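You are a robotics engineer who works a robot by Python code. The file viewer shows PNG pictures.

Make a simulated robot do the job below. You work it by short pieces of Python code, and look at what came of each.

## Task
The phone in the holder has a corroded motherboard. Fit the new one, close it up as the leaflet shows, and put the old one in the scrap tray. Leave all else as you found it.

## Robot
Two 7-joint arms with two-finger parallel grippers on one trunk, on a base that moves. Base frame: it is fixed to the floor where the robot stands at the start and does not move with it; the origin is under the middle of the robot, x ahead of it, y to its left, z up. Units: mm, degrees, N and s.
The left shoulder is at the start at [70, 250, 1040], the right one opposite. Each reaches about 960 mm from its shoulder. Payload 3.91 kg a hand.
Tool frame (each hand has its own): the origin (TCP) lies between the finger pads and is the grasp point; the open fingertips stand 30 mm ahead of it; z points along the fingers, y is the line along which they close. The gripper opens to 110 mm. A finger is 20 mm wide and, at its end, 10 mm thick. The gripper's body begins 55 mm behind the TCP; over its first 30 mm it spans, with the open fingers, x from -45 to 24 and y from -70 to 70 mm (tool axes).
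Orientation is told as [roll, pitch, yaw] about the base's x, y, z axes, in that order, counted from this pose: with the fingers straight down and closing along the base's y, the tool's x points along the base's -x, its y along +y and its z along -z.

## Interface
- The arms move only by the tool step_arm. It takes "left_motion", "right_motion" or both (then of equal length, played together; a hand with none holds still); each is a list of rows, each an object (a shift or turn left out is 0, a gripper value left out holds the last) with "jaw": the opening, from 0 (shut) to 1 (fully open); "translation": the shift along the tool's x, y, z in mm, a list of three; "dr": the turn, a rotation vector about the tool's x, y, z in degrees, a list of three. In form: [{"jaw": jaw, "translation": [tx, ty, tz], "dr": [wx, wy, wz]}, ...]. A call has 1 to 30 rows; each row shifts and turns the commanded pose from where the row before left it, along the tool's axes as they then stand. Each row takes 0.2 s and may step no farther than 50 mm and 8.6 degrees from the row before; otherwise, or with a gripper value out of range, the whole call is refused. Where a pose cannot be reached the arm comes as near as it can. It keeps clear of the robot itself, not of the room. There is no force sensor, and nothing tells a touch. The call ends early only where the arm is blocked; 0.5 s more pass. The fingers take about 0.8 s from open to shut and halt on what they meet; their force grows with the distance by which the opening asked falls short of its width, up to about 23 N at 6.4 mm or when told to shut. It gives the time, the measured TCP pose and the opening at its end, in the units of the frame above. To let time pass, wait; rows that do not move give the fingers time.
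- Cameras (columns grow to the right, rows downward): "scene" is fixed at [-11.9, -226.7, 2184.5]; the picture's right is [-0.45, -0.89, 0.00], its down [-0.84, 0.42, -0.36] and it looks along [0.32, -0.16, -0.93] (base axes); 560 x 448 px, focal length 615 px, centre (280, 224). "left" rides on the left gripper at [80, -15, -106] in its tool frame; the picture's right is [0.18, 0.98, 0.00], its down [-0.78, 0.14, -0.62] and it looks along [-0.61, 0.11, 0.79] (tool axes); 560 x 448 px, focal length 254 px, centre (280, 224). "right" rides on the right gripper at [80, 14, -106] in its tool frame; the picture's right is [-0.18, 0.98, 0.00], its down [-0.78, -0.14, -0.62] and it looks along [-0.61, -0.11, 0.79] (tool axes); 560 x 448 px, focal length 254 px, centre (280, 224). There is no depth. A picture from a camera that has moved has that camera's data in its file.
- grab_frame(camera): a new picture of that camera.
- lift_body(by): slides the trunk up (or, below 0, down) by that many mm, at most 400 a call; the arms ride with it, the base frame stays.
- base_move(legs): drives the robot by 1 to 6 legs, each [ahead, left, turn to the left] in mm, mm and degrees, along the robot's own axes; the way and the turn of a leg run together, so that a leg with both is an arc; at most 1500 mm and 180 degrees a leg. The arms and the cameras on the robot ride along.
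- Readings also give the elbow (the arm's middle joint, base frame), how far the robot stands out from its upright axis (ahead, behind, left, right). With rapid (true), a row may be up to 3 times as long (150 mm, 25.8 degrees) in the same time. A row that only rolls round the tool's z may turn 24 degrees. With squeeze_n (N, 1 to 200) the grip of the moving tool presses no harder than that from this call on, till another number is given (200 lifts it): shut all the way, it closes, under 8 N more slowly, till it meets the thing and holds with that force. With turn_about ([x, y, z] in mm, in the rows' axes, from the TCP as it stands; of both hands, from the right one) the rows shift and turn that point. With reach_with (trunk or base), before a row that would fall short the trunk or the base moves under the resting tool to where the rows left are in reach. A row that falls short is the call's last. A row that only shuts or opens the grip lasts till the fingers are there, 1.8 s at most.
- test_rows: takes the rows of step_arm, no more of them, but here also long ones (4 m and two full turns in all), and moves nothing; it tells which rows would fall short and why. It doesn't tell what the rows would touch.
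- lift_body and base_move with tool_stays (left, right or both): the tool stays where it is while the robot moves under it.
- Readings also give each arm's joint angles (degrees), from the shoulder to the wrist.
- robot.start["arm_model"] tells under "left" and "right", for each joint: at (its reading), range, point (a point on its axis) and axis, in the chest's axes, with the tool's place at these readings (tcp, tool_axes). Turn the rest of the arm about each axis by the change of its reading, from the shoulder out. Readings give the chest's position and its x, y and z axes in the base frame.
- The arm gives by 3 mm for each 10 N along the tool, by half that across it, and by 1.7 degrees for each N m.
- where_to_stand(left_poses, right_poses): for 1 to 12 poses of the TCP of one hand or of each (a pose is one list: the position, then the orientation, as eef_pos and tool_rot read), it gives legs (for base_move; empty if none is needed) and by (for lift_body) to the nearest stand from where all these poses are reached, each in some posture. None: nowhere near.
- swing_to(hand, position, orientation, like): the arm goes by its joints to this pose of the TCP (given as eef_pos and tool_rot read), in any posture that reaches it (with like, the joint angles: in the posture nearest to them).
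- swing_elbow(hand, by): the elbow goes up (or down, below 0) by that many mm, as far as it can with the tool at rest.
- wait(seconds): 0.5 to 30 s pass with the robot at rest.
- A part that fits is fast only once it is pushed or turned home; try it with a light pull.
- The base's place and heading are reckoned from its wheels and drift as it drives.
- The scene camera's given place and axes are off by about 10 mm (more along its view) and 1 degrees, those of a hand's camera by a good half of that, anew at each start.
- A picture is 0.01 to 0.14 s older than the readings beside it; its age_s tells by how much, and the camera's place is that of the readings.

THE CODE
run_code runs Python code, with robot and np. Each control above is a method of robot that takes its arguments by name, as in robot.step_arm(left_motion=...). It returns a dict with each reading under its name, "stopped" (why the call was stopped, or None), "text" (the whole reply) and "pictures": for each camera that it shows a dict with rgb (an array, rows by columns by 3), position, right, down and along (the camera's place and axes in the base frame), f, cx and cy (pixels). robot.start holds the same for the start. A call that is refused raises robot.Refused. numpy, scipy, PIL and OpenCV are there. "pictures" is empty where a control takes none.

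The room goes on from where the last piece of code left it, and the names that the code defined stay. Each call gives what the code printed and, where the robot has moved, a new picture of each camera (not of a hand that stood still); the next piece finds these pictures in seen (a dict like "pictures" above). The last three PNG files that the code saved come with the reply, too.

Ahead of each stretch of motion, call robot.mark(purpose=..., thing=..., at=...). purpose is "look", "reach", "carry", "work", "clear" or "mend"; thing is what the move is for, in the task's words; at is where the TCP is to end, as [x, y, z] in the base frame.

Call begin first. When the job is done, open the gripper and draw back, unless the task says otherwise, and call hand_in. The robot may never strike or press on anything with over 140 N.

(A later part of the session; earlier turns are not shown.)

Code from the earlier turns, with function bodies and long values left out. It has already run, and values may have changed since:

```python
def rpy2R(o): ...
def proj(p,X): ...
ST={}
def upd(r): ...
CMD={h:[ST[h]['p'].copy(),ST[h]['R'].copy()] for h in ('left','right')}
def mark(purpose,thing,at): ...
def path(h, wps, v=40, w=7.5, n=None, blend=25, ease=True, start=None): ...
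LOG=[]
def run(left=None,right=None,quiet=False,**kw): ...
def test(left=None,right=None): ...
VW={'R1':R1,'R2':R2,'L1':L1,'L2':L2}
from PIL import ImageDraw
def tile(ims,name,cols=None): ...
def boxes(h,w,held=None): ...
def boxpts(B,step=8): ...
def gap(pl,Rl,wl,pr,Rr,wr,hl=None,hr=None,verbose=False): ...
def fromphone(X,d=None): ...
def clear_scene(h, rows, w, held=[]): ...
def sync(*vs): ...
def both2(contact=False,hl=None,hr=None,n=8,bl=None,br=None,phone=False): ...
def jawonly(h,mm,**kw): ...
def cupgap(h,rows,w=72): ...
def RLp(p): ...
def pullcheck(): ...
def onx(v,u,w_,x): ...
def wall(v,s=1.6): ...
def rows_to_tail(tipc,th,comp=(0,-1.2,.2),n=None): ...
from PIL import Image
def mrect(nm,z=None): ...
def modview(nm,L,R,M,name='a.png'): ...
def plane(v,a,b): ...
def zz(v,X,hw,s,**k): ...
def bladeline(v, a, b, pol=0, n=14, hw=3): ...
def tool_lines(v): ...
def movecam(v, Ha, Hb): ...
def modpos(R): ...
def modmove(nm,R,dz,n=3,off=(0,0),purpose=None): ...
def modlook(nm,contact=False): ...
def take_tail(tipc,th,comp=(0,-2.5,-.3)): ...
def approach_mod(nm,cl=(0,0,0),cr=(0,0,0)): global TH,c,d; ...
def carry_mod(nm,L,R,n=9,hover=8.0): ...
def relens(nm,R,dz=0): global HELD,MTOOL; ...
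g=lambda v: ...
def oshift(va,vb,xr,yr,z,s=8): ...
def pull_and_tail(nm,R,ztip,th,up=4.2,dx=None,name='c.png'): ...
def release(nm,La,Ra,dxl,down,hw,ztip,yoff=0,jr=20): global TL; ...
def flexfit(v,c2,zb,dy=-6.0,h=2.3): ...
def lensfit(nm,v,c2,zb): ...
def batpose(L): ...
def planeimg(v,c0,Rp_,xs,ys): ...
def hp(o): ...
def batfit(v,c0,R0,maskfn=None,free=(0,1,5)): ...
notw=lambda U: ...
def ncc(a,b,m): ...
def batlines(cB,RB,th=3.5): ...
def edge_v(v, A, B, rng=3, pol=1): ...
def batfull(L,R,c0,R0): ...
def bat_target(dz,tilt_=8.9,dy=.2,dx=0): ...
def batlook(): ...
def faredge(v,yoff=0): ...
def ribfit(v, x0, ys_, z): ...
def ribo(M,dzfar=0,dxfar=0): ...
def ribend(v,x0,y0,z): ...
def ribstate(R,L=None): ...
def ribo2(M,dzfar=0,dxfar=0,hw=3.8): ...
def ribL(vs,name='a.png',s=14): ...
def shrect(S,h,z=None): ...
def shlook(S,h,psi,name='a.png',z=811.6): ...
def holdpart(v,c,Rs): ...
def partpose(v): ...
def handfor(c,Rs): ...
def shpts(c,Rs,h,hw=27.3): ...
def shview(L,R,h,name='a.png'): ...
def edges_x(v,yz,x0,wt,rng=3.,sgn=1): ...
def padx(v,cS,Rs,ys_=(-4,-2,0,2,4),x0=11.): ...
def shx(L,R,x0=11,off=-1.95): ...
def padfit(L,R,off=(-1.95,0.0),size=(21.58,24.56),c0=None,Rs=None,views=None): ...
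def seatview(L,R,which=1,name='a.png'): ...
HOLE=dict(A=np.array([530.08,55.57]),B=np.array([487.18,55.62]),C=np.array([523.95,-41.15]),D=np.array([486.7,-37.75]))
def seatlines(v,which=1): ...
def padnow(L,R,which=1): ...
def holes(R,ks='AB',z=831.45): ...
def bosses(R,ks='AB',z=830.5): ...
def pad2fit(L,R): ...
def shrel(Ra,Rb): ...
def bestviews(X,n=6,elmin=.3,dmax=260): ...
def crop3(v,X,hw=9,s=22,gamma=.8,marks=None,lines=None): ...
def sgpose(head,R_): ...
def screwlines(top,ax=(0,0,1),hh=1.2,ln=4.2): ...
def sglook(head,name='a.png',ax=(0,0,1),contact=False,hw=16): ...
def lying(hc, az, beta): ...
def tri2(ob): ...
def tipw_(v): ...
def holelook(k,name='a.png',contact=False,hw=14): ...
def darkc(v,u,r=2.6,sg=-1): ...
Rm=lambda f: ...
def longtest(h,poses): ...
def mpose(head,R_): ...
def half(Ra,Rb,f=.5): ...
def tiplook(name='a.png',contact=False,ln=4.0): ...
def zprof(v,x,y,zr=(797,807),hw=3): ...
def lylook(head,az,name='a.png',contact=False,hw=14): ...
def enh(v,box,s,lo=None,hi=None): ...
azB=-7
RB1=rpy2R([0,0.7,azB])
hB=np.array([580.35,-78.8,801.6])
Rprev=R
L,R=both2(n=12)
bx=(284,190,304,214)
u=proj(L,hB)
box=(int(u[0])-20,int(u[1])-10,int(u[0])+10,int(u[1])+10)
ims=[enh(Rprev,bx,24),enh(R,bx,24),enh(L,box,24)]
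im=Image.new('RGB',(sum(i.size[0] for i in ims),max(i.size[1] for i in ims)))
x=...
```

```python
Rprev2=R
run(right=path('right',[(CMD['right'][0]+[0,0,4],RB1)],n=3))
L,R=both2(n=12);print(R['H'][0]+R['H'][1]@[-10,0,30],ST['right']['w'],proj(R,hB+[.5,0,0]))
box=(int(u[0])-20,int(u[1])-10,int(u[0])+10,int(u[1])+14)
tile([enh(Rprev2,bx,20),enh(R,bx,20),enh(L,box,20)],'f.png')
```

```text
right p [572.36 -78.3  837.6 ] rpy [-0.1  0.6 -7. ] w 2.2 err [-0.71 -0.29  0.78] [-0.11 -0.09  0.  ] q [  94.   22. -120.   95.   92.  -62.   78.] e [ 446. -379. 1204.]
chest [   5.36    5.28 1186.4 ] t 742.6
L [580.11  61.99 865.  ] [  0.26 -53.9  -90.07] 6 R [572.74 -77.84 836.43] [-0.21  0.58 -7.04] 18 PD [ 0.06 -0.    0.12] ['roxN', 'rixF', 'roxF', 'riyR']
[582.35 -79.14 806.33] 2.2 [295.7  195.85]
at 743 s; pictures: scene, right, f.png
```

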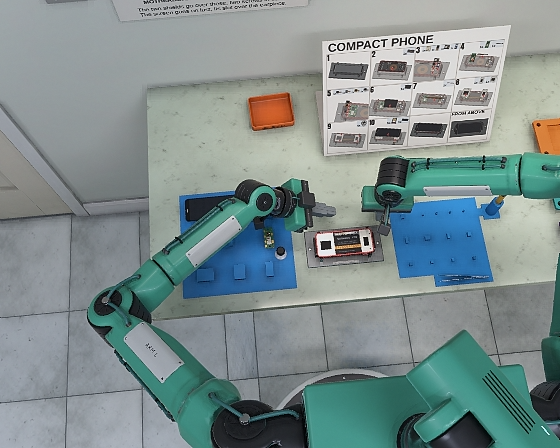

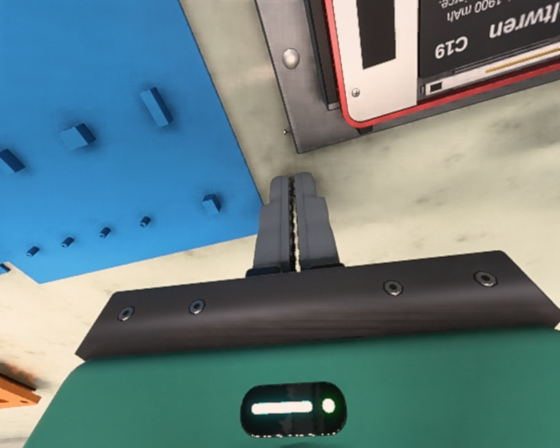

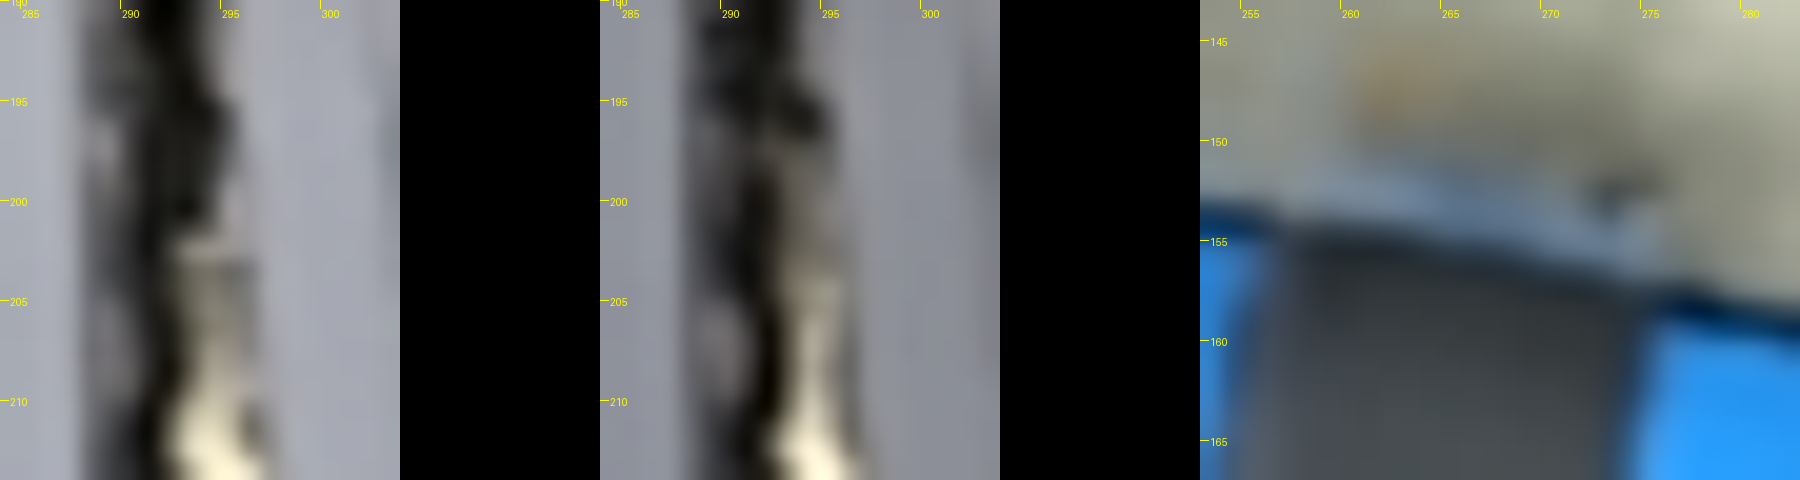

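```python
print(LOG[-1].keys())
for r in LOG[-75:]:
    try: print(r['time_s'],'Lw',r['left_width'],'Lz',r['left_eef_pos'][2],r['left_tool_rot'][1],'| Rw',r['right_width'],'Rz',r['right_eef_pos'][2],r['right_tool_rot'])
    except Exception as e: print(e)
```

```text
dict_keys(['stopped', 'text', 'time_s', 'left_eef_pos', 'left_tool_rot', 'left_width', 'left_joint angles', 'left_elbow', 'right_eef_pos', 'right_tool_rot', 'right_width', 'right_joint angles', 'right_elbow', "right joints allow a turn about the tool's z of", 'trunk travel left (down, up)', 'robot x, y, heading', 'stands out', 'chest position', 'chest axes', 'pictures'])
653.9 Lw 60.8 Lz 837.9 -45.2 | Rw 1.1 Rz 924.2 [0.0, -35.0, 69.0]
655.4 Lw 56.9 Lz 836.5 -45.0 | Rw 1.1 Rz 924.2 [0.0, -35.0, 69.0]
656.3 Lw 53.6 Lz 836.4 -44.9 | Rw 1.1 Rz 924.3 [0.0, -35.0, 69.0]
660.2 Lw 53.6 Lz 864.6 -52.3 | Rw 1.1 Rz 924.3 [0.0, -35.0, 69.0]
661.2 Lw 53.6 Lz 862.0 -52.3 | Rw 1.1 Rz 924.2 [0.1, -35.0, 69.0]
661.8 Lw 53.6 Lz 860.9 -52.3 | Rw 1.1 Rz 924.2 [0.0, -35.0, 69.0]
662.8 Lw 53.6 Lz 858.8 -52.4 | Rw 1.1 Rz 924.2 [0.0, -35.0, 69.0]
663.5 Lw 53.6 Lz 858.6 -52.4 | Rw 1.1 Rz 924.3 [0.0, -35.0, 69.0]
664.3 Lw 53.6 Lz 860.1 -52.5 | Rw 1.1 Rz 924.2 [0.1, -35.0, 69.0]
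665.1 Lw 55.7 Lz 857.7 -52.0 | Rw 1.1 Rz 924.2 [0.0, -35.0, 69.0]
667.1 Lw 0.0 Lz 858.1 -52.1 | Rw 1.1 Rz 924.2 [0.1, -35.0, 69.0]
667.8 Lw 0.0 Lz 858.4 -52.1 | Rw 1.1 Rz 924.3 [0.0, -35.0, 69.0]
668.7 Lw 0.0 Lz 858.1 -52.3 | Rw 1.1 Rz 924.2 [0.0, -35.0, 69.0]
670.1 Lw 0.0 Lz 858.0 -52.1 | Rw 1.1 Rz 924.5 [0.0, -35.0, 69.1]
673.1 Lw 65.7 Lz 844.1 -50.1 | Rw 1.1 Rz 934.5 [0.1, -35.0, 69.0]
674.0 Lw 59.8 Lz 837.6 -50.1 | Rw 1.1 Rz 934.5 [0.1, -35.0, 69.0]
674.8 Lw 56.8 Lz 836.7 -50.2 | Rw 1.1 Rz 934.5 [0.0, -35.0, 69.0]
675.7 Lw 53.3 Lz 836.9 -49.8 | Rw 1.1 Rz 934.5 [0.0, -35.0, 69.0]
677.6 Lw 57.4 Lz 835.5 -50.1 | Rw 1.1 Rz 934.5 [0.0, -35.0, 69.0]
679.1 Lw 53.7 Lz 835.1 -50.2 | Rw 1.1 Rz 934.5 [0.0, -35.0, 69.0]
681.9 Lw 53.7 Lz 869.6 -35.4 | Rw 1.1 Rz 934.9 [0.0, -35.0, 69.0]
683.0 Lw 53.7 Lz 863.2 -35.4 | Rw 1.1 Rz 934.9 [0.0, -35.0, 69.0]
683.7 Lw 53.7 Lz 863.4 -35.4 | Rw 1.1 Rz 934.9 [0.0, -35.0, 69.0]
684.2 Lw 53.7 Lz 862.7 -35.4 | Rw 1.1 Rz 934.9 [0.0, -35.0, 69.0]
685.0 Lw 55.8 Lz 862.8 -35.4 | Rw 1.1 Rz 934.9 [0.1, -35.0, 69.0]
686.9 Lw 0.0 Lz 862.1 -37.0 | Rw 1.1 Rz 935.0 [0.0, -35.0, 69.0]
687.9 Lw 0.0 Lz 861.9 -37.1 | Rw 1.1 Rz 935.1 [0.0, -35.0, 69.1]
690.9 Lw 10.1 Lz 843.5 -10.1 | Rw 1.1 Rz 963.9 [0.1, -35.3, 68.9]
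691.8 Lw 10.1 Lz 836.8 -10.1 | Rw 1.1 Rz 963.9 [0.1, -35.3, 68.9]
692.3 Lw 10.1 Lz 835.7 -10.1 | Rw 1.1 Rz 963.9 [0.1, -35.3, 68.9]
692.6 Lw 10.1 Lz 835.8 -10.1 | Rw 1.1 Rz 963.9 [0.1, -35.3, 68.9]
693.0 Lw 10.1 Lz 836.4 -10.1 | Rw 1.1 Rz 963.9 [0.1, -35.3, 68.9]
693.6 Lw 3.1 Lz 836.3 -10.0 | Rw 1.1 Rz 963.9 [0.1, -35.3, 68.9]
694.6 Lw 3.1 Lz 845.9 -10.0 | Rw 1.1 Rz 963.9 [0.1, -35.3, 68.9]
696.4 Lw 3.1 Lz 869.9 -10.1 | Rw 1.1 Rz 964.0 [0.1, -35.3, 68.9]
697.0 Lw 3.1 Lz 865.9 -10.0 | Rw 1.1 Rz 963.8 [0.2, -35.3, 68.9]
697.7 Lw 3.1 Lz 864.2 -10.0 | Rw 1.1 Rz 963.9 [0.1, -35.3, 68.9]
698.0 Lw 3.1 Lz 864.2 -10.0 | Rw 1.1 Rz 963.9 [0.1, -35.3, 68.9]
698.4 Lw 3.1 Lz 864.7 -10.0 | Rw 1.1 Rz 963.9 [0.1, -35.3, 68.9]
698.9 Lw 3.1 Lz 863.3 -10.0 | Rw 1.1 Rz 963.9 [0.1, -35.3, 68.9]
699.5 Lw 10.1 Lz 863.5 -10.0 | Rw 1.1 Rz 963.9 [0.1, -35.3, 68.9]
701.6 Lw 10.1 Lz 843.1 -27.1 | Rw 1.1 Rz 964.0 [0.0, -35.1, 68.8]
702.5 Lw 10.1 Lz 835.4 -27.1 | Rw 1.1 Rz 963.8 [0.1, -35.1, 68.9]
703.1 Lw 3.0 Lz 835.3 -27.0 | Rw 1.1 Rz 963.9 [0.0, -35.1, 68.9]
708.7 Lw 3.0 Lz 869.6 -27.0 | Rw 1.1 Rz 832.9 [0.0, 55.0, -115.2]
711.1 Lw 3.0 Lz 869.6 -27.0 | Rw 11.3 Rz 830.5 [-0.2, 55.0, -115.2]
711.7 Lw 3.0 Lz 869.6 -27.0 | Rw 26.4 Rz 828.6 [0.6, 55.0, -114.6]
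713.9 Lw 3.0 Lz 869.7 -27.0 | Rw 40.5 Rz 872.5 [-0.1, 55.1, -111.3]
714.8 Lw 3.0 Lz 865.0 -27.0 | Rw 40.5 Rz 872.3 [-0.1, 55.1, -111.3]
715.5 Lw 3.0 Lz 863.7 -26.9 | Rw 40.5 Rz 872.4 [-0.1, 55.1, -111.3]
715.9 Lw 3.0 Lz 863.5 -26.9 | Rw 40.5 Rz 872.3 [-0.1, 55.1, -111.3]
716.5 Lw 7.4 Lz 863.2 -27.1 | Rw 40.5 Rz 872.4 [-0.1, 55.1, -111.3]
719.8 Lw 0.0 Lz 865.7 -53.8 | Rw 10.3 Rz 839.6 [0.4, 0.7, -111.2]
720.9 Lw 0.0 Lz 865.8 -53.8 | Rw 10.3 Rz 831.6 [0.3, 0.8, -111.3]
721.8 Lw 0.0 Lz 865.3 -53.8 | Rw 10.3 Rz 831.9 [0.2, 0.7, -111.2]
722.3 Lw 0.0 Lz 865.8 -53.8 | Rw 10.3 Rz 831.5 [0.3, 0.7, -111.2]
722.9 Lw 0.0 Lz 865.6 -53.8 | Rw 2.6 Rz 830.4 [0.2, 0.7, -111.2]
723.5 Lw 0.0 Lz 865.7 -53.8 | Rw 9.5 Rz 830.6 [0.1, 0.7, -111.2]
724.0 Lw 0.0 Lz 865.7 -53.8 | Rw 9.5 Rz 831.3 [0.1, 0.7, -111.2]
724.6 Lw 0.0 Lz 865.7 -53.8 | Rw 9.5 Rz 832.2 [0.1, 0.7, -111.2]
725.6 Lw 0.0 Lz 865.5 -53.8 | Rw 2.0 Rz 831.0 [0.1, 0.6, -111.2]
726.5 Lw 0.0 Lz 865.7 -53.8 | Rw 2.0 Rz 832.6 [0.0, 0.6, -111.1]
728.3 Lw 0.0 Lz 865.8 -53.8 | Rw 8.6 Rz 829.6 [-0.1, 1.1, -111.3]
729.2 Lw 0.0 Lz 865.7 -53.8 | Rw 26.7 Rz 836.6 [-0.1, 1.1, -111.3]
730.5 Lw 0.0 Lz 865.7 -53.8 | Rw 10.3 Rz 830.1 [0.0, 0.9, -111.2]
731.1 Lw 0.0 Lz 865.7 -53.8 | Rw 3.7 Rz 830.1 [0.0, 1.0, -111.3]
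732.1 Lw 0.0 Lz 865.7 -53.8 | Rw 3.7 Rz 832.5 [0.0, 1.0, -111.3]
734.0 Lw 0.0 Lz 865.4 -54.0 | Rw 3.7 Rz 830.0 [0.1, 1.0, -111.2]
734.5 Lw 0.0 Lz 865.3 -54.0 | Rw 9.1 Rz 830.0 [0.0, 0.9, -111.2]
735.4 Lw 0.0 Lz 865.3 -54.0 | Rw 30.1 Rz 835.5 [-0.1, 0.9, -111.2]
738.8 Lw 0.0 Lz 865.2 -54.0 | Rw 12.3 Rz 834.1 [-0.1, 1.0, -25.0]
739.6 Lw 0.0 Lz 865.3 -54.0 | Rw 8.1 Rz 830.8 [-0.2, 0.7, -28.2]
741.0 Lw 0.0 Lz 865.3 -54.0 | Rw 2.5 Rz 830.8 [-0.2, 0.7, -28.2]
741.8 Lw 0.0 Lz 865.3 -54.0 | Rw 2.2 Rz 832.4 [-0.1, 0.8, -28.1]
742.6 Lw 0.0 Lz 865.2 -54.0 | Rw 2.2 Rz 837.6 [-0.1, 0.6, -28.1]
at 743 s; pictures: none, as the robot has not moved
```

```python
mark('mend','screw B',CMD['right'][0]-[0,0,8])
p_=CMD['right'][0].copy();p_[2]+=798.0-(p_+RB1@[-10,0,30])[2];p_[0]+=0.5
run(right=[(CMD['right'][0]-[0,0,1.5],RB1,9)]+path('right',[(p_,RB1,9)],n=3,start=(CMD['right'][0]-[0,0,1.5],RB1)))
L,R=lylook(hB,azB,'g.png',contact='right')
```

```text
right p [572.74 -78.16 830.3 ] rpy [-0.1  0.6 -7. ] w 8.7 err [-0.83 -0.14  2.18] [-0.11 -0.09  0.  ] q [  93.   22. -120.   95.   91.  -62.   78.] e [ 449. -382. 1200.]
chest [   4.69    5.35 1186.5 ] t 743.7
L [579.85  61.98 865.38] [  0.31 -53.89 -90.1 ] 7 R [572.94 -77.89 829.8 ] [-0.19  0.59 -7.07] 16 PD [ 0.14 -0.01  0.14] ['roxN', 'rixF', 'roxF', 'riyR']
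lag [-0.63  0.13  1.68] w 8.7 head in tool [-7.75  0.1  28.12] corners [582.55 -79.18 799.7 ] 799.9
at 744 s; pictures: scene, right, g.png
```

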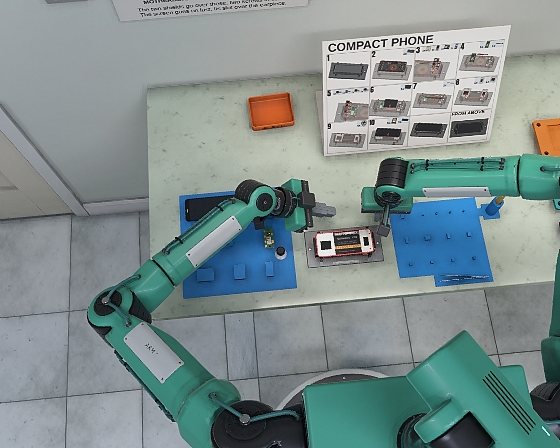

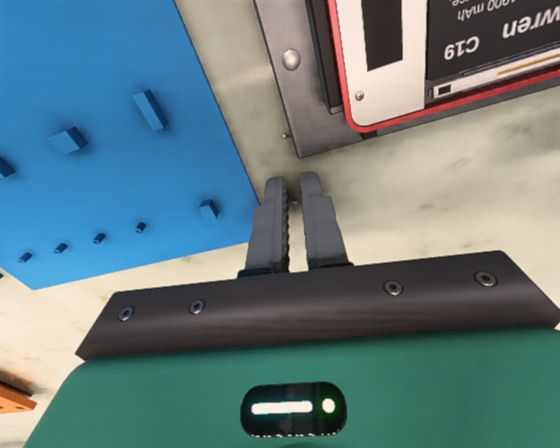

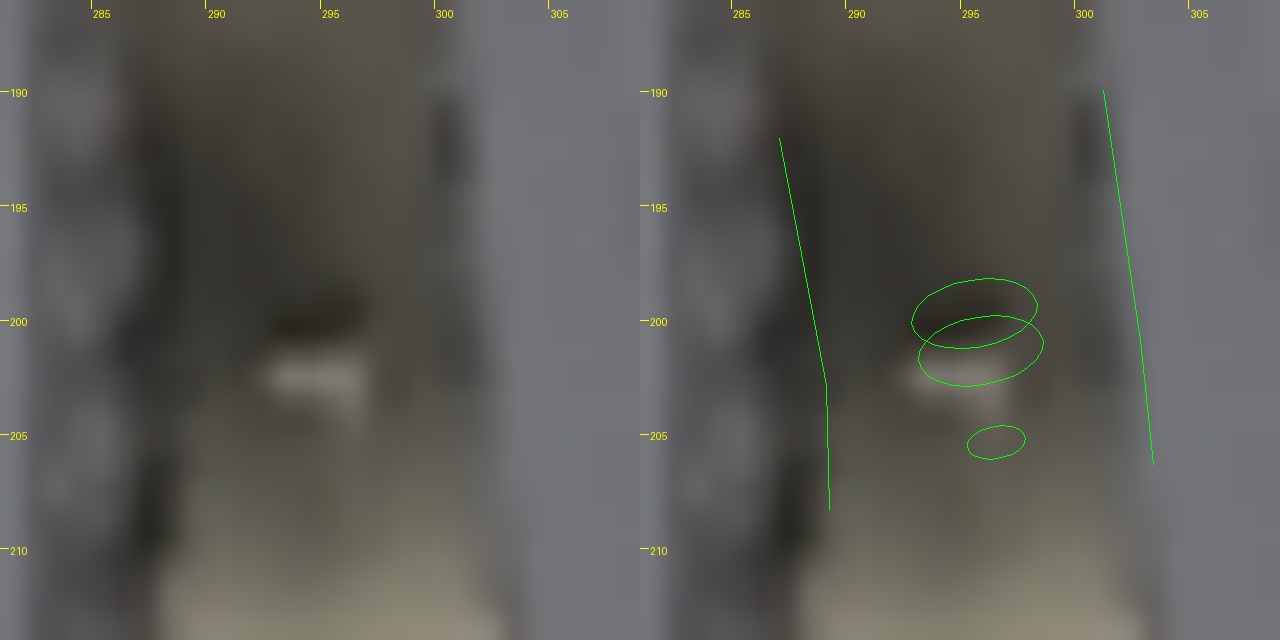

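```python
prev=None
out=[]
for r in LOG:
    try:
        k=(r['left_width'],r['right_width'])
    except: continue
    if prev is None or abs(k[1]-prev[1])>0.05: out.append('%g:%g'%(r['time_s'],k[1]))
    prev=k
print('R',' '.join(out))
prev=None;out=[]
for r in LOG:
    try: k=r['left_width']
    except: continue
    if prev is None or abs(k-prev)>0.05: out.append('%g:%g'%(r['time_s'],k))
    prev=k
print('L',' '.join(out))
```

```text
R 8.7:110 41.2:82.4 42.3:71.9 43.3:58.9 46.8:59.4 48.8:79.6 53.3:110 59.5:72.3 61:58.4 70.6:109.9 73:39.7 74.3:24.1 74.8:12.9 78.7:12.8 232.5:13 233.2:12.8 257.3:12.5 258.2:12.6 298.4:12.8 321.1:33.9 324.4:71.7 325.9:58.7 331.6:52.4 333.4:38.3 334.8:37.2 336.2:35.7 339.2:0 347.4:52.8 351.7:56.9 356.7:0 362.9:71.8 365.5:58.4 369.1:60.6 370:61.4 370.6:72.2 375.4:26.3 376.5:20.4 378.6:5.6 379.3:0.8 380.7:8 384.6:12.8 385.7:1.1 386.3:6.5 389.5:13.3 390.4:5.7 393.1:12.8 393.6:1 403.4:14.2 406.7:4.9 416.6:7.7 418.9:19.7 420:8.1 421.2:8 421.8:3.1 430.5:20.1 433.1:9.9 433.7:3.1 442.7:20.2 445.2:10.1 445.8:3.4 455.4:19.7 457.9:10.1 458.4:3.1 467.2:19.7 469.9:10.3 470.5:3.2 480.9:1.3 489.2:20.5 490.1:6.9 491:7 491.6:5 501.3:20.2 503.8:8.8 504.8:8.7 506.4:0.7 507.3:8.1 508.3:8 509.1:5.5 519.8:5.2 524.6:10.2 527.8:20.6 529.4:6.3 533.1:2.5 536.5:2.4 539.5:20.2 540.8:4.9 542.8:5 545.3:19.7 546.6:6.2 555.9:20.5 557.7:6.4 560.5:20.2 563.8:5.8 572.3:10.6 572.9:5.7 575.9:20.7 579:5.7 588.4:19.5 591.6:4.6 594.8:4.5 601.3:7.1 602:7.2 602.6:4.2 605.2:7.4 606.8:1.2 628.9:11.2 630.4:3.1 633.2:20.4 636.9:4.5 640.6:4.4 647:19.5 648.5:1.1 711.1:11.3 711.7:26.4 713.9:40.5 719.8:10.3 722.9:2.6 723.5:9.5 725.6:2 728.3:8.6 729.2:26.7 730.5:10.3 731.1:3.7 734.5:9.1 735.4:30.1 738.8:12.3 739.6:8.1 741:2.5 741.8:2.2 743.7:8.7
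L 8.7:109.9 24.6:59.7 28.3:41.9 29.7:18.6 41.2:35.4 43.3:18.6 64.6:18.9 78.7:18.5 149.5:18.4 336.2:18.5 342.1:19.1 348.7:19 353.2:18.7 359.4:19.4 365.5:11.9 366.5:12 367.1:0 371.2:7.7 375.4:72.1 377.5:58.2 402:13.5 402.8:1.2 409.1:72.3 410:58.6 414.8:13.4 416:1.2 425.1:58.8 428.8:13.7 429.9:1.2 436.9:58.5 440.7:14.3 442.1:1.2 449:58.4 453.3:13.4 454.8:1.2 461.5:58.5 465.2:13.5 466.6:0.9 473.6:58.5 478.5:55.5 479.3:44.3 485.3:56.2 488:14.1 488.6:0.9 494.8:58.8 498.8:13.4 500.3:1.2 513.1:72 523.3:14.4 524:1.1 533.1:72.3 535.3:24.1 536.5:9 539.5:8.3 540.8:8.2 542.8:14.4 543.4:1 548.5:30.1 550.7:72.2 554.7:14.2 555.3:1.2 566.7:72 570.4:14.4 571.3:1.2 582.1:72.1 585.8:14.2 587.7:1.1 594.8:72.4 600:14.3 600.6:1 609.9:58.1 611.3:52.3 612.6:44.2 621.5:51.9 623.4:0.1 625.2:14.1 626.6:1.3 640.6:72 645.1:14.1 646.4:1.1 653:67.8 653.9:60.8 655.4:56.9 656.3:53.6 665.1:55.7 667.1:0 673.1:65.7 674:59.8 674.8:56.8 675.7:53.3 677.6:57.4 679.1:53.7 685:55.8 686.9:0 690.9:10.1 693.6:3.1 699.5:10.1 703.1:3 716.5:7.4 719.8:0
at 744 s; pictures: none, as the robot has not moved
```

```python
import cv2
def padview(v,H,w,sg,s=14,xr=(-16,16),zr=(8,36),gamma=.7):
    xs=np.arange(xr[0],xr[1],1/s);zs=np.arange(zr[0],zr[1],1/s);X,Z=np.meshgrid(xs,zs)
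    P=np.stack([X,np.full_like(X,sg*w/2),Z],-1)@H[1].T+H[0];U=proj(v,P).astype(np.float32)
    im=cv2.remap(v['rgbf'],U[...,0]-.5,U[...,1]-.5,cv2.INTER_CUBIC)
    im=Image.fromarray((255*(np.clip(im,0,255)/255)**gamma).astype(np.uint8));dr=ImageDraw.Draw(im)
    for a in (-10,10): 
        for z in range(zr[0],31,2): dr.point([((a-xr[0])*s+i,(z-zr[0])*s+j) for i in (0,1) for j in (0,1)],fill=(0,255,0))
    for a in range(-10,11,2): dr.point([((a-xr[0])*s+i,(30-zr[0])*s+j) for i in (0,1) for j in (0,1)],fill=(0,255,0))
    return im
ims=[]
for k in ('R2','R4','R8','R27'):
    v=VW[k]
    if 'H' not in v: print(k,'noH');continue
    ims+= [padview(v,v['H'],v['w'],-1),padview(v,v['H'],v['w'],1)]
tile(ims,'h.png',cols=4)
```

```text
at 744 s; pictures: h.png
```

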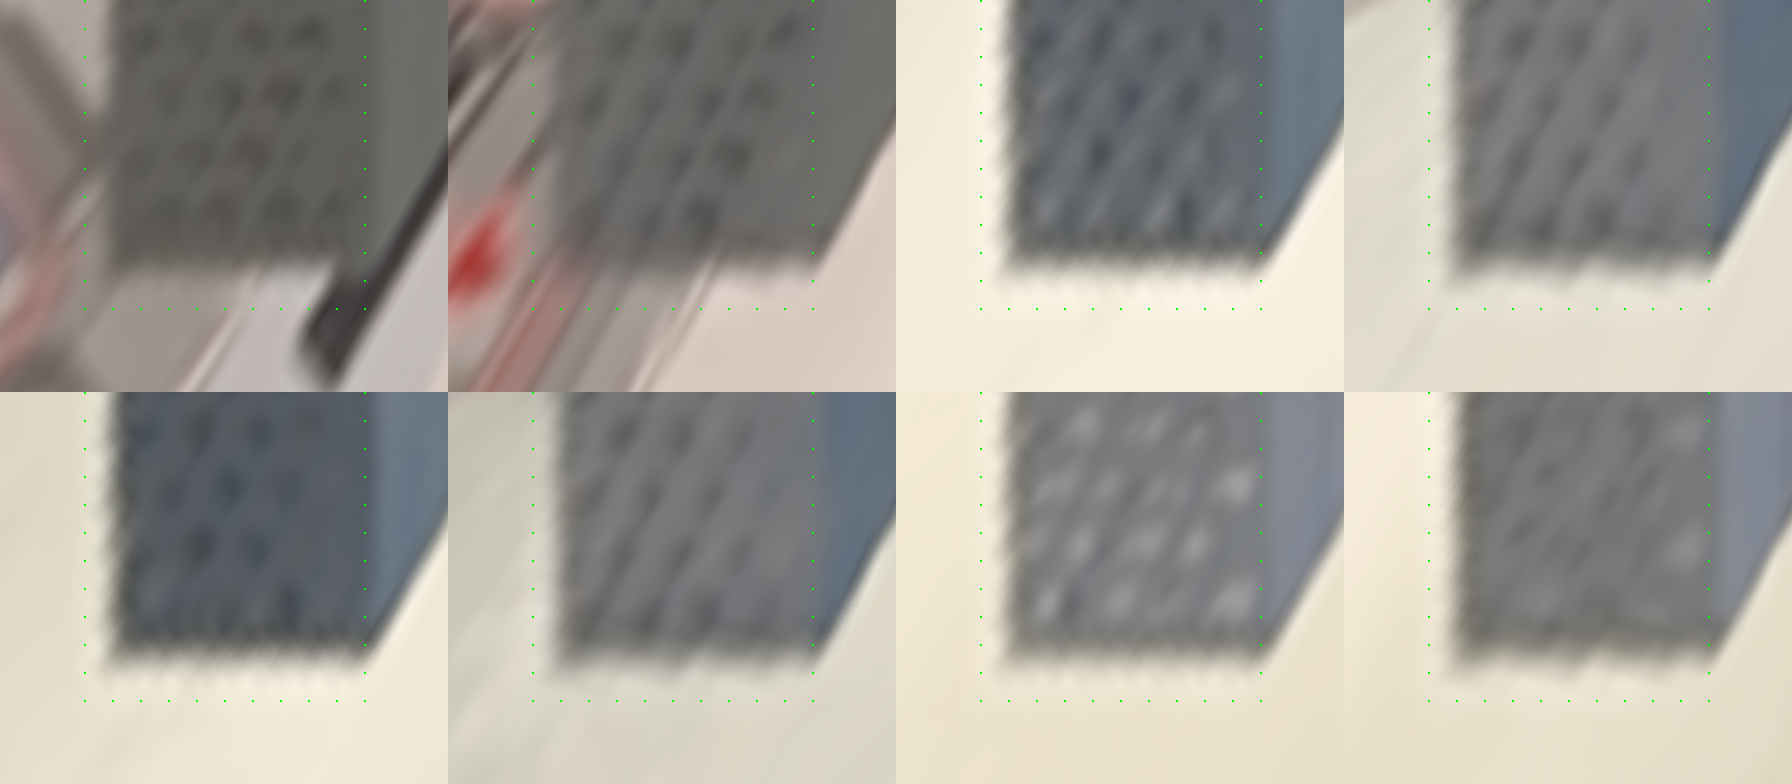

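```python
hB=np.array([580.8,-79.1,801.6])
run(right=path('right',[(CMD['right'][0]+[0.5,-0.3,1.2],RB1)],n=2))
L,R=lylook(hB,azB,'a.png')
```

```text
right p [572.83 -78.12 830.3 ] rpy [-0.1  0.7 -7. ] w 8.7 err [-1.24  0.19  0.98] [-0.1   0.01  0.  ] q [  93.   22. -120.   95.   91.  -62.   78.] e [ 449. -382. 1200.]
chest [   4.75    5.48 1186.3 ] t 744.2
L [580.09  62.12 865.1 ] [  0.29 -53.9  -90.09] 7 R [572.94 -78.   829.72] [-0.15  0.66 -7.02] 17 PD [0.08 0.   0.13] ['roxN', 'rixF', 'roxF', 'riyR']
lag [-1.13  0.32  0.4 ] w 8.7 head in tool [-8.26 -0.06 28.03] corners [582.51 -79.25 799.61] 799.84
at 744 s; pictures: scene, a.png
```

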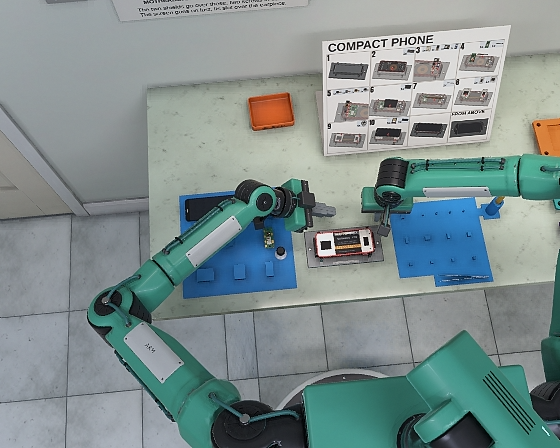

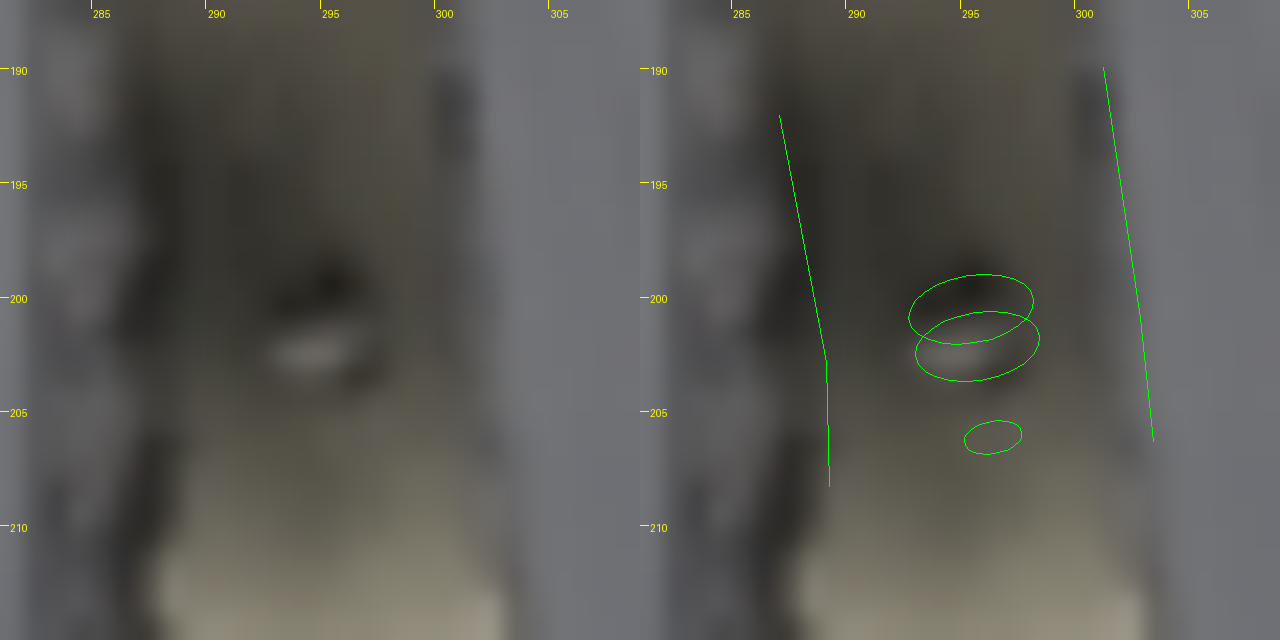

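```python
jawonly('right',1.4)
L,R=lylook(hB,azB,'a.png');Rprev=R
```

```text
right jaw 1.4 w 2.1 dt 0.6
L [580.1   62.05 865.16] [  0.28 -53.9  -90.08] 7 R [573.6  -78.17 829.74] [-0.12  0.75 -6.99] 16 PD [ 0.07 -0.    0.14] ['roxN', 'rixF', 'roxF', 'riyR']
lag [-0.47  0.15  0.42] w 2.1 head in tool [-7.63  0.01 28.04] corners [583.12 -79.4  799.61] 799.87
at 745 s; pictures: scene, right, a.png
```

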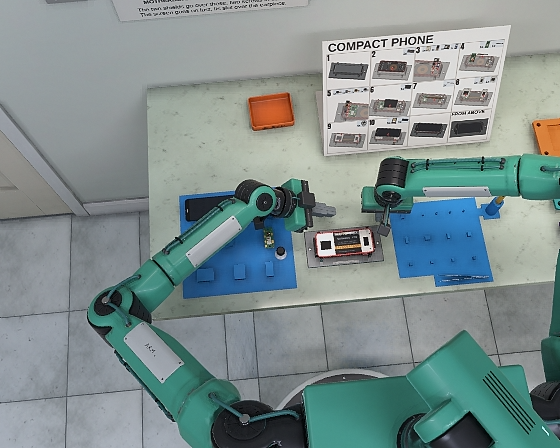

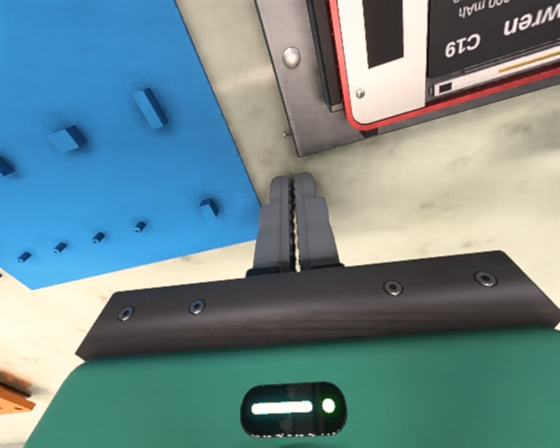

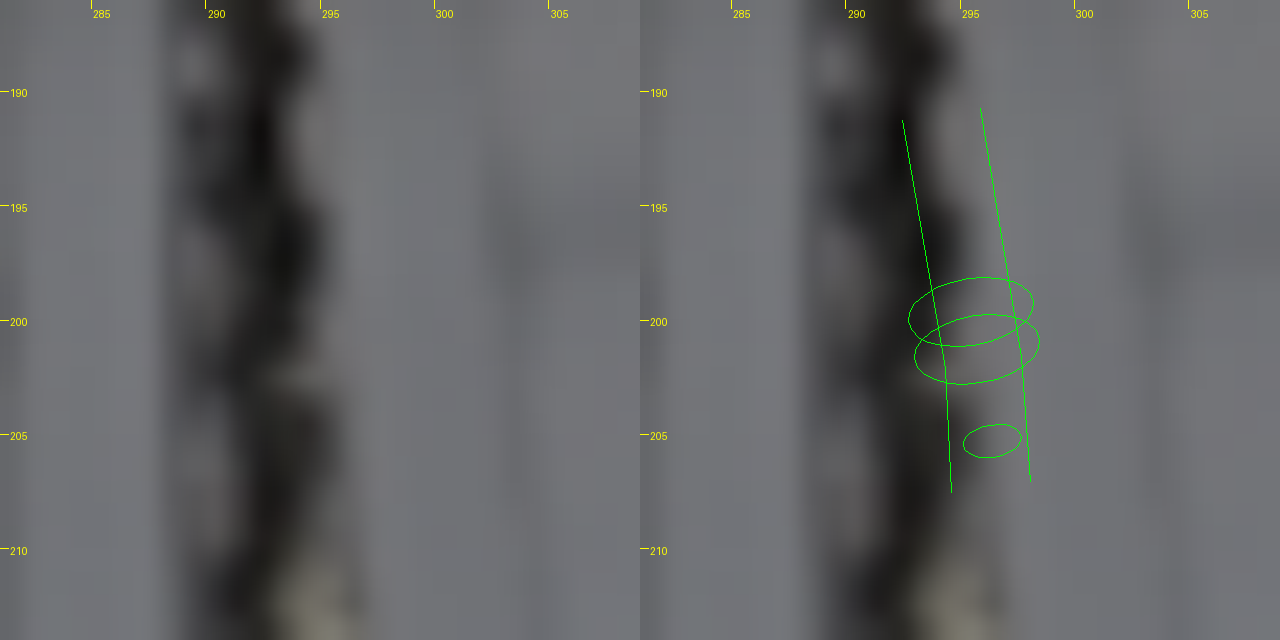

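```python
mark('carry','screw B',CMD['right'][0]+[0,0,7])
run(right=path('right',[(CMD['right'][0]+[0,0,7],RB1)],n=5))
L,R=both2(n=12);print(R['H'][0]+R['H'][1]@[-10,0,30],ST['right']['w'],proj(R,hB))
tile([enh(Rprev,bx,20),enh(R,bx,20),enh(L,box,20)],'b.png')
```

```text
right p [572.98 -77.96 836.7 ] rpy [-0.2  0.7 -7. ] w 1.9 err [-1.09  0.36  0.38] [-0.2   0.02  0.  ] q [  94.   22. -119.   95.   92.  -62.   78.] e [ 449. -379. 1199.]
chest [   5.26    5.25 1186.4 ] t 746.1
L [580.16  61.95 865.19] [  0.29 -53.89 -90.09] 7 R [574.47 -78.41 835.73] [-0.16  0.71 -6.99] 16 PD [0.05 0.01 0.13] ['roxN', 'rixF', 'roxF', 'riyR']
[584.01 -79.66 805.61] 1.9 [295.36 194.13]
at 746 s; pictures: scene, right, b.png
```

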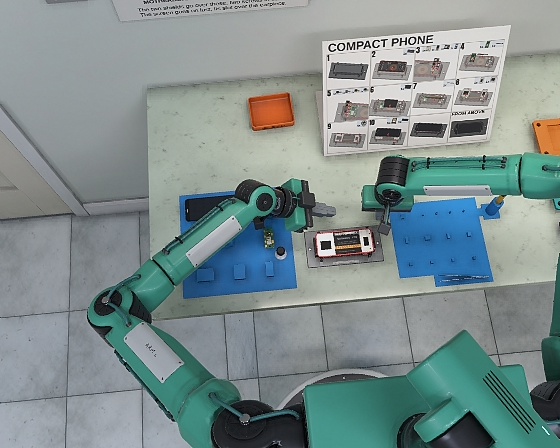

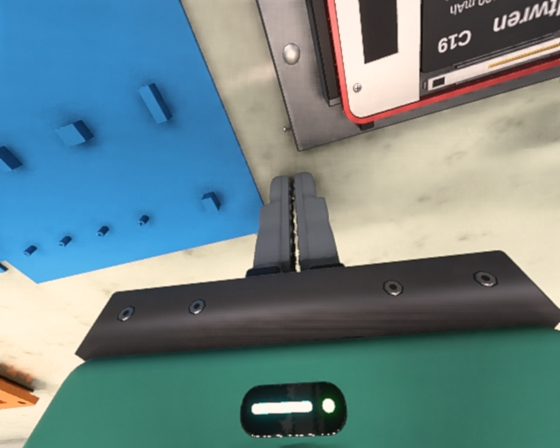

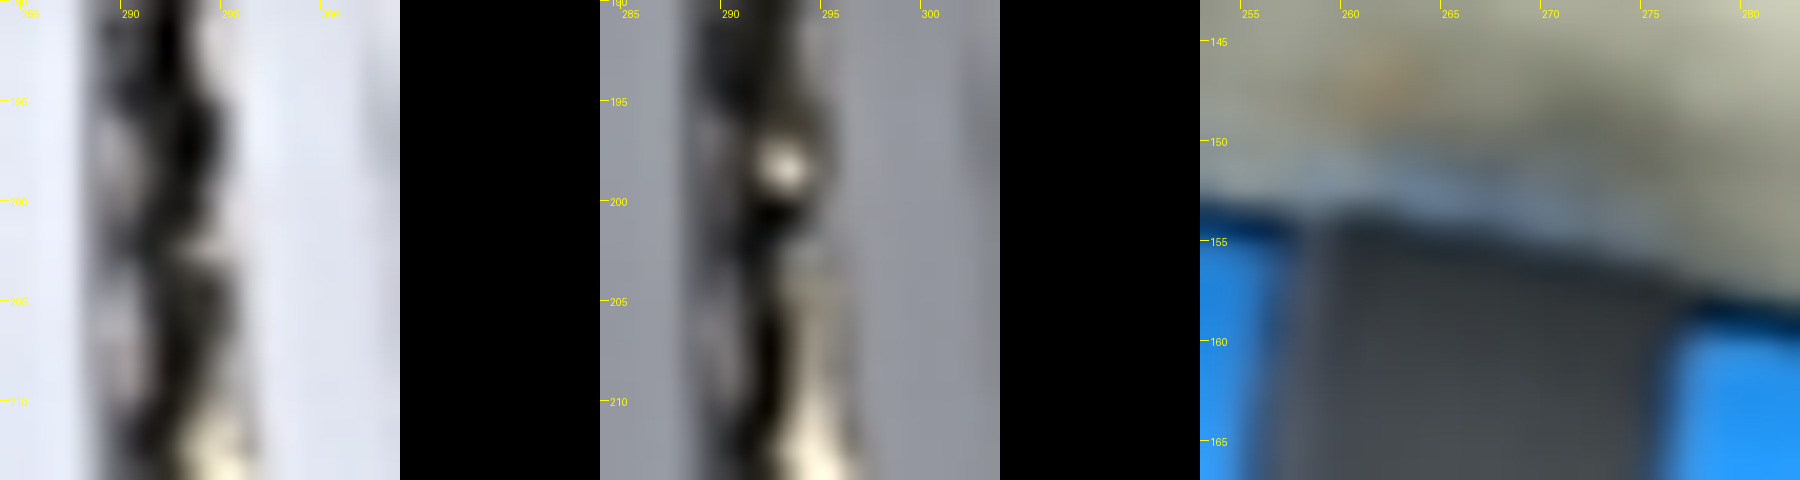

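```python
Rprev=R
r=upd(robot.wait(seconds=3));LOG.append(r);print(ST['right']['w'])
L,R=both2(n=16);print(R['H'][0]+R['H'][1]@[-10,0,30],ST['right']['w'],proj(R,hB))
tile([enh(Rprev,bx,20),enh(R,bx,20),enh(L,box,20)],'c.png')
```

```text
1.9
L [580.22  62.03 865.13] [  0.27 -53.9  -90.07] 7 R [574.52 -78.03 835.67] [-0.19  0.72 -6.99] 16 PD [ 0.06 -0.01  0.14] ['roxN', 'rixF', 'roxF', 'riyR']
[584.06 -79.3  805.54] 1.9 [294.79 194.27]
at 749 s; pictures: scene, c.png
```

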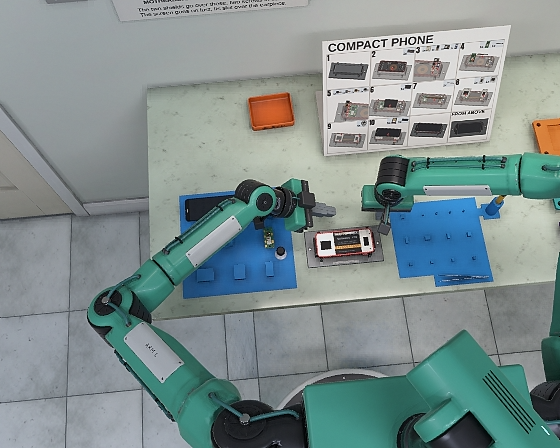

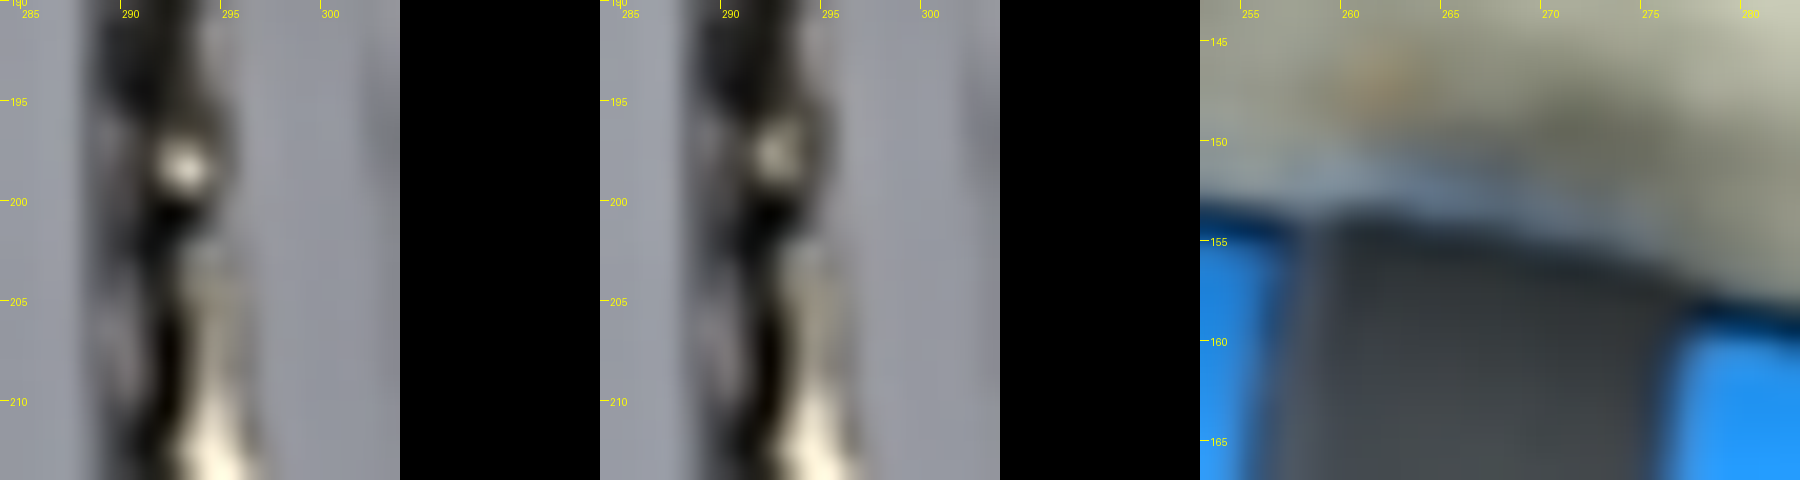

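```python
sync(R)
RTIP=np.array([-11.4,0,28.3])
hBw=fromphone(np.r_[HOLE['B'],831.45]);print(hBw)
RPL=rpy2R([0,83,-155])
def tpose(t,R_): return np.asarray(t,float)-R_@RTIP
pP=tpose(hBw+[0,0,7],RPL);print(pP)
wp=[(CMD['right'][0]+[-3,0,25],rpy2R([0,1,-15])),
    (np.array([545,-62,895.]),rpy2R([0,8,-80])),
    (np.array([500,-25,905.]),rpy2R([0,35,-135])),
    (np.array([468,28,885.]),rpy2R([0,70,-155])),
    (pP+[0,0,10],RPL),(pP,RPL)]
rowsR=path('right',wp,v=30,w=7.5,blend=12)
print(len(rowsR));print(clear_scene('right',rowsR,2))
RLv=RLp(-66);camL=hBw+[3,106,30];pLv=camL-RLv@[80,-15,-106];print(pLv)
n=len(rowsR)
rowsL=[(CMD['left'][0],CMD['left'][1],None)]*(n-8)+path('left',[(pLv+[45,12,6],RLp(-63)),(pLv,RLv)],n=8)
print([round(gap(a[0],a[1],0,b[0],b[1],2)) for a,b in zip(rowsL,rowsR)])
print(clear_scene('left',rowsL[-8:],0),cupgap('left',rowsL[-8:],1))
for i in range(0,n,30): pass
test(left=rowsL[:30],right=rowsR[:30])
```

```text
[487.15  55.56 831.45]
[462.95  44.27 853.21]
27
[(99, 15), (114, 30), (119, 34), (123, 38), (127, 41), (131, 45), (105, 49), (109, 53), (27, 56), (30, 60), (33, 63), (33, 63), (32, 64), (33, 65), (35, 67), (36, 68), (38, 70), (40, 72), (41, 73), (38, 70), (36, 68), (34, 66), (33, 65), (32, 64), (26, 47), (17, 25), (6, 12)]
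[505.15  32.18 891.42]
[59, 70, 73, 77, 77, 74, 73, 74, 77, 80, 79, 76, 73, 71, 70, 70, 70, 71, 71, 61, 47, 36, 26, 16, 5, 13, 19]
[(86, 37), (87, 40), (42, 42), (36, 41), (38, 42), (39, 40), (37, 36), (37, 34)] [36.5, 27.4, 18.5, 11.5, 11.7, 9.6, 6.0, 4.2]
right hand would fall short: row 25 (row 25: the arm would meet the robot's body; short by 8.0 mm and 4.0 degrees; another posture of the arm reaches the last pose; with reach_with the robot looks for a place from which the rows are in reach)
at 749 s; pictures: scene
```

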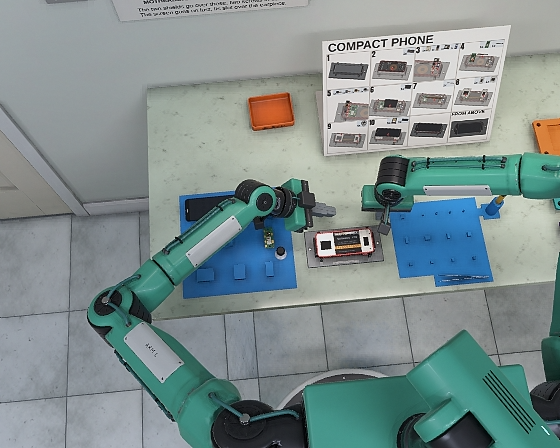

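```python
def routeB(az,pit=83,hov=7):
    RP=rpy2R([0,pit,az-180]);pP=tpose(hBw+[0,0,hov],RP)
    wp=[(CMD['right'][0]+[-3,0,25],rpy2R([0,1,-15])),
    (np.array([548,-62,892.]),rpy2R([0,8,-75])),
    (np.array([510,-25,895.]),rpy2R([0,42,-125])),
    (pP+[8,-14,22],rpy2R([0,pit-9,az-178])),(pP,RP)]
    return path('right',wp,v=30,w=7.5,blend=12),RP
for az in (25,30,35,38):
    rows,RP=routeB(az)
    fin=(tpose(hBw+[0,0,-.5],RP),RP,None)
    print(az,len(rows),clear_scene('right',rows[-5:]+[fin],2));test(right=rows+[fin])
    B=boxpts(boxes('right',2)[4:6])@RP.T+fin[0]
    m=(B[:,0]>463)&(B[:,1]>-71);print('  body xmax',B[:,0].max().round(1),'lowest over plate',B[m][:,2].min().round(1) if m.any() else None)
```

```text
25 25 [(26, 58), (25, 57), (24, 48), (13, 27), (6, 12), (-1, 5)]
every row is in reach
  body xmax 446.7 lowest over plate None
30 25 [(26, 58), (25, 57), (24, 48), (13, 26), (6, 12), (-1, 5)]
every row is in reach
  body xmax 455.4 lowest over plate None
35 25 [(27, 59), (25, 57), (24, 48), (13, 26), (6, 12), (-1, 5)]
every row is in reach
  body xmax 464.4 lowest over plate 869.5
38 25 [(27, 59), (25, 57), (24, 48), (13, 26), (6, 12), (-1, 5)]
every row is in reach
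  body xmax 469.8 lowest over plate 807.8
at 749 s; pictures: scene
```

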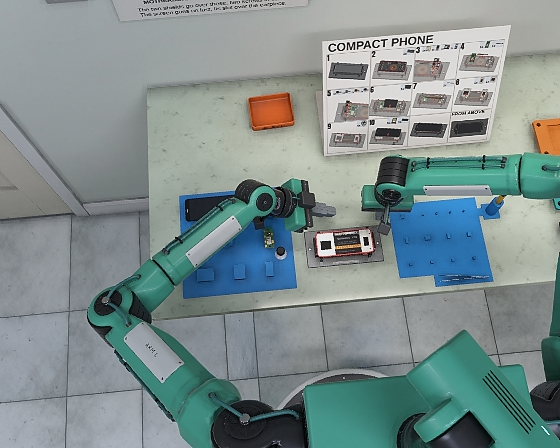

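```python
rowsR,RPL=routeB(28);pP=rowsR[-1][0]
RLv=RLp(-66);camL=hBw+[2,104,32];pLv=camL-RLv@[80,-15,-106]
lf=path('left',[(pLv+[52,16,5],RLp(-63)),(pLv,RLv)],n=8)
n=len(rowsR)+2
rowsL=[(CMD['left'][0],CMD['left'][1],None)]*(n-8)+lf
rowsR2=rowsR+[rowsR[-1]]*2
print([round(gap(a[0],a[1],0,b[0],b[1],2)) for a,b in zip(rowsL,rowsR2)],cupgap('left',lf,1))
test(left=rowsL,right=rowsR2)
```

```text
[59, 70, 73, 77, 77, 74, 73, 74, 77, 78, 74, 70, 66, 63, 61, 60, 59, 59, 56, 50, 41, 34, 27, 26, 28, 23, 20] [37.0, 29.0, 20.5, 13.4, 13.3, 10.9, 7.7, 6.7]
every row is in reach
at 749 s; pictures: scene
```

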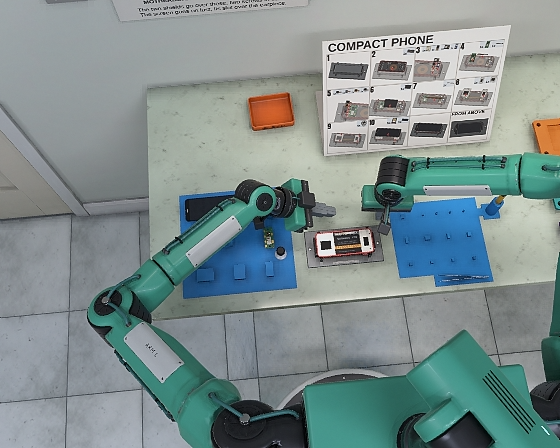

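```python
rowsR,RPL=routeB(28,hov=9);pP=rowsR[-1][0]
n=len(rowsR)+2
rowsL=[(CMD['left'][0],CMD['left'][1],None)]*(n-8)+lf
mark('carry','screw B',pP)
run(left=rowsL,right=rowsR)
def rlook(k,name='a.png',contact=False,hw=22,n=10):
    L,R=both2(contact=contact,n=n);H=R['H'];t=H[0]+H[1]@RTIP;h_=fromphone(np.r_[HOLE[k],831.45]);ax=H[1]@RAX
    print('w',ST['right']['w'],'lag',H[0]-CMD['right'][0],'tip-hole',t-h_,'corner z',(H[0]+H[1]@[-10,0,30])[2].round(2))
    c_=(t+h_)/2;w_=ST['right']['w'];fl=[np.array([H[0]+H[1]@[a,s_*b,z] for a,b,z in ((-10,w_/2+10,22),(-10,w_/2+10,30),(-10,w_/2+1,30),(-5,w_/2+1,30))]) for s_ in (1,-1)]
    tt=np.linspace(0,2*np.pi,20);ring=h_+np.c_[np.cos(tt),np.sin(tt),0*tt]
    tile([crop3(L,c_,hw,640/(2*hw),gamma=.7),crop3(L,c_,hw,640/(2*hw),gamma=.7,lines=screwlines(t+ax*4.1,ax,ln=4.1)+fl+[ring]),crop3(R,c_,hw,640/(2*hw),gamma=.7,lines=[ring],marks=[t])],name)
    return L,R
RAX=np.array([1.,0,0])
L,R=rlook('B','a.png',hw=26)
```

```text
left p [502.66  30.39 894.6 ] rpy [  0.4 -65.8 -89.8] w 0.0 err [-1.49  0.21  1.18] [ 0.2  -0.16  0.57] q [ 47.  43. -70. 109. 106. -37. -55.] e [300. 516. 992.]
right p [463.28  43.28 854.9 ] rpy [   1.6   82.7 -150.6] w 1.9 err [-0.3   0.26 -0.31] [-0.32  0.17 -0.19] q [-20.  -9. -28. 118.   4. -22. 159.] e [ -45. -178.  815.]
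chest [   4.73    5.25 1189.6 ] t 756.0
L [503.41  30.21 895.15] [  0.17 -65.71 -89.89] 5 R [463.29  42.82 855.4 ] [   1.38   82.77 -150.84] 20 PD [0.15 0.09 0.19] ['roxN', 'roxF', 'riyL', 'roxF', 'royR', 'rixN']
w 1.9 lag [-0.29 -0.2   0.19] tip-hole [-0.34 -0.43  9.08] corner z 841.71
at 756 s; pictures: scene, right, left, a.png
```

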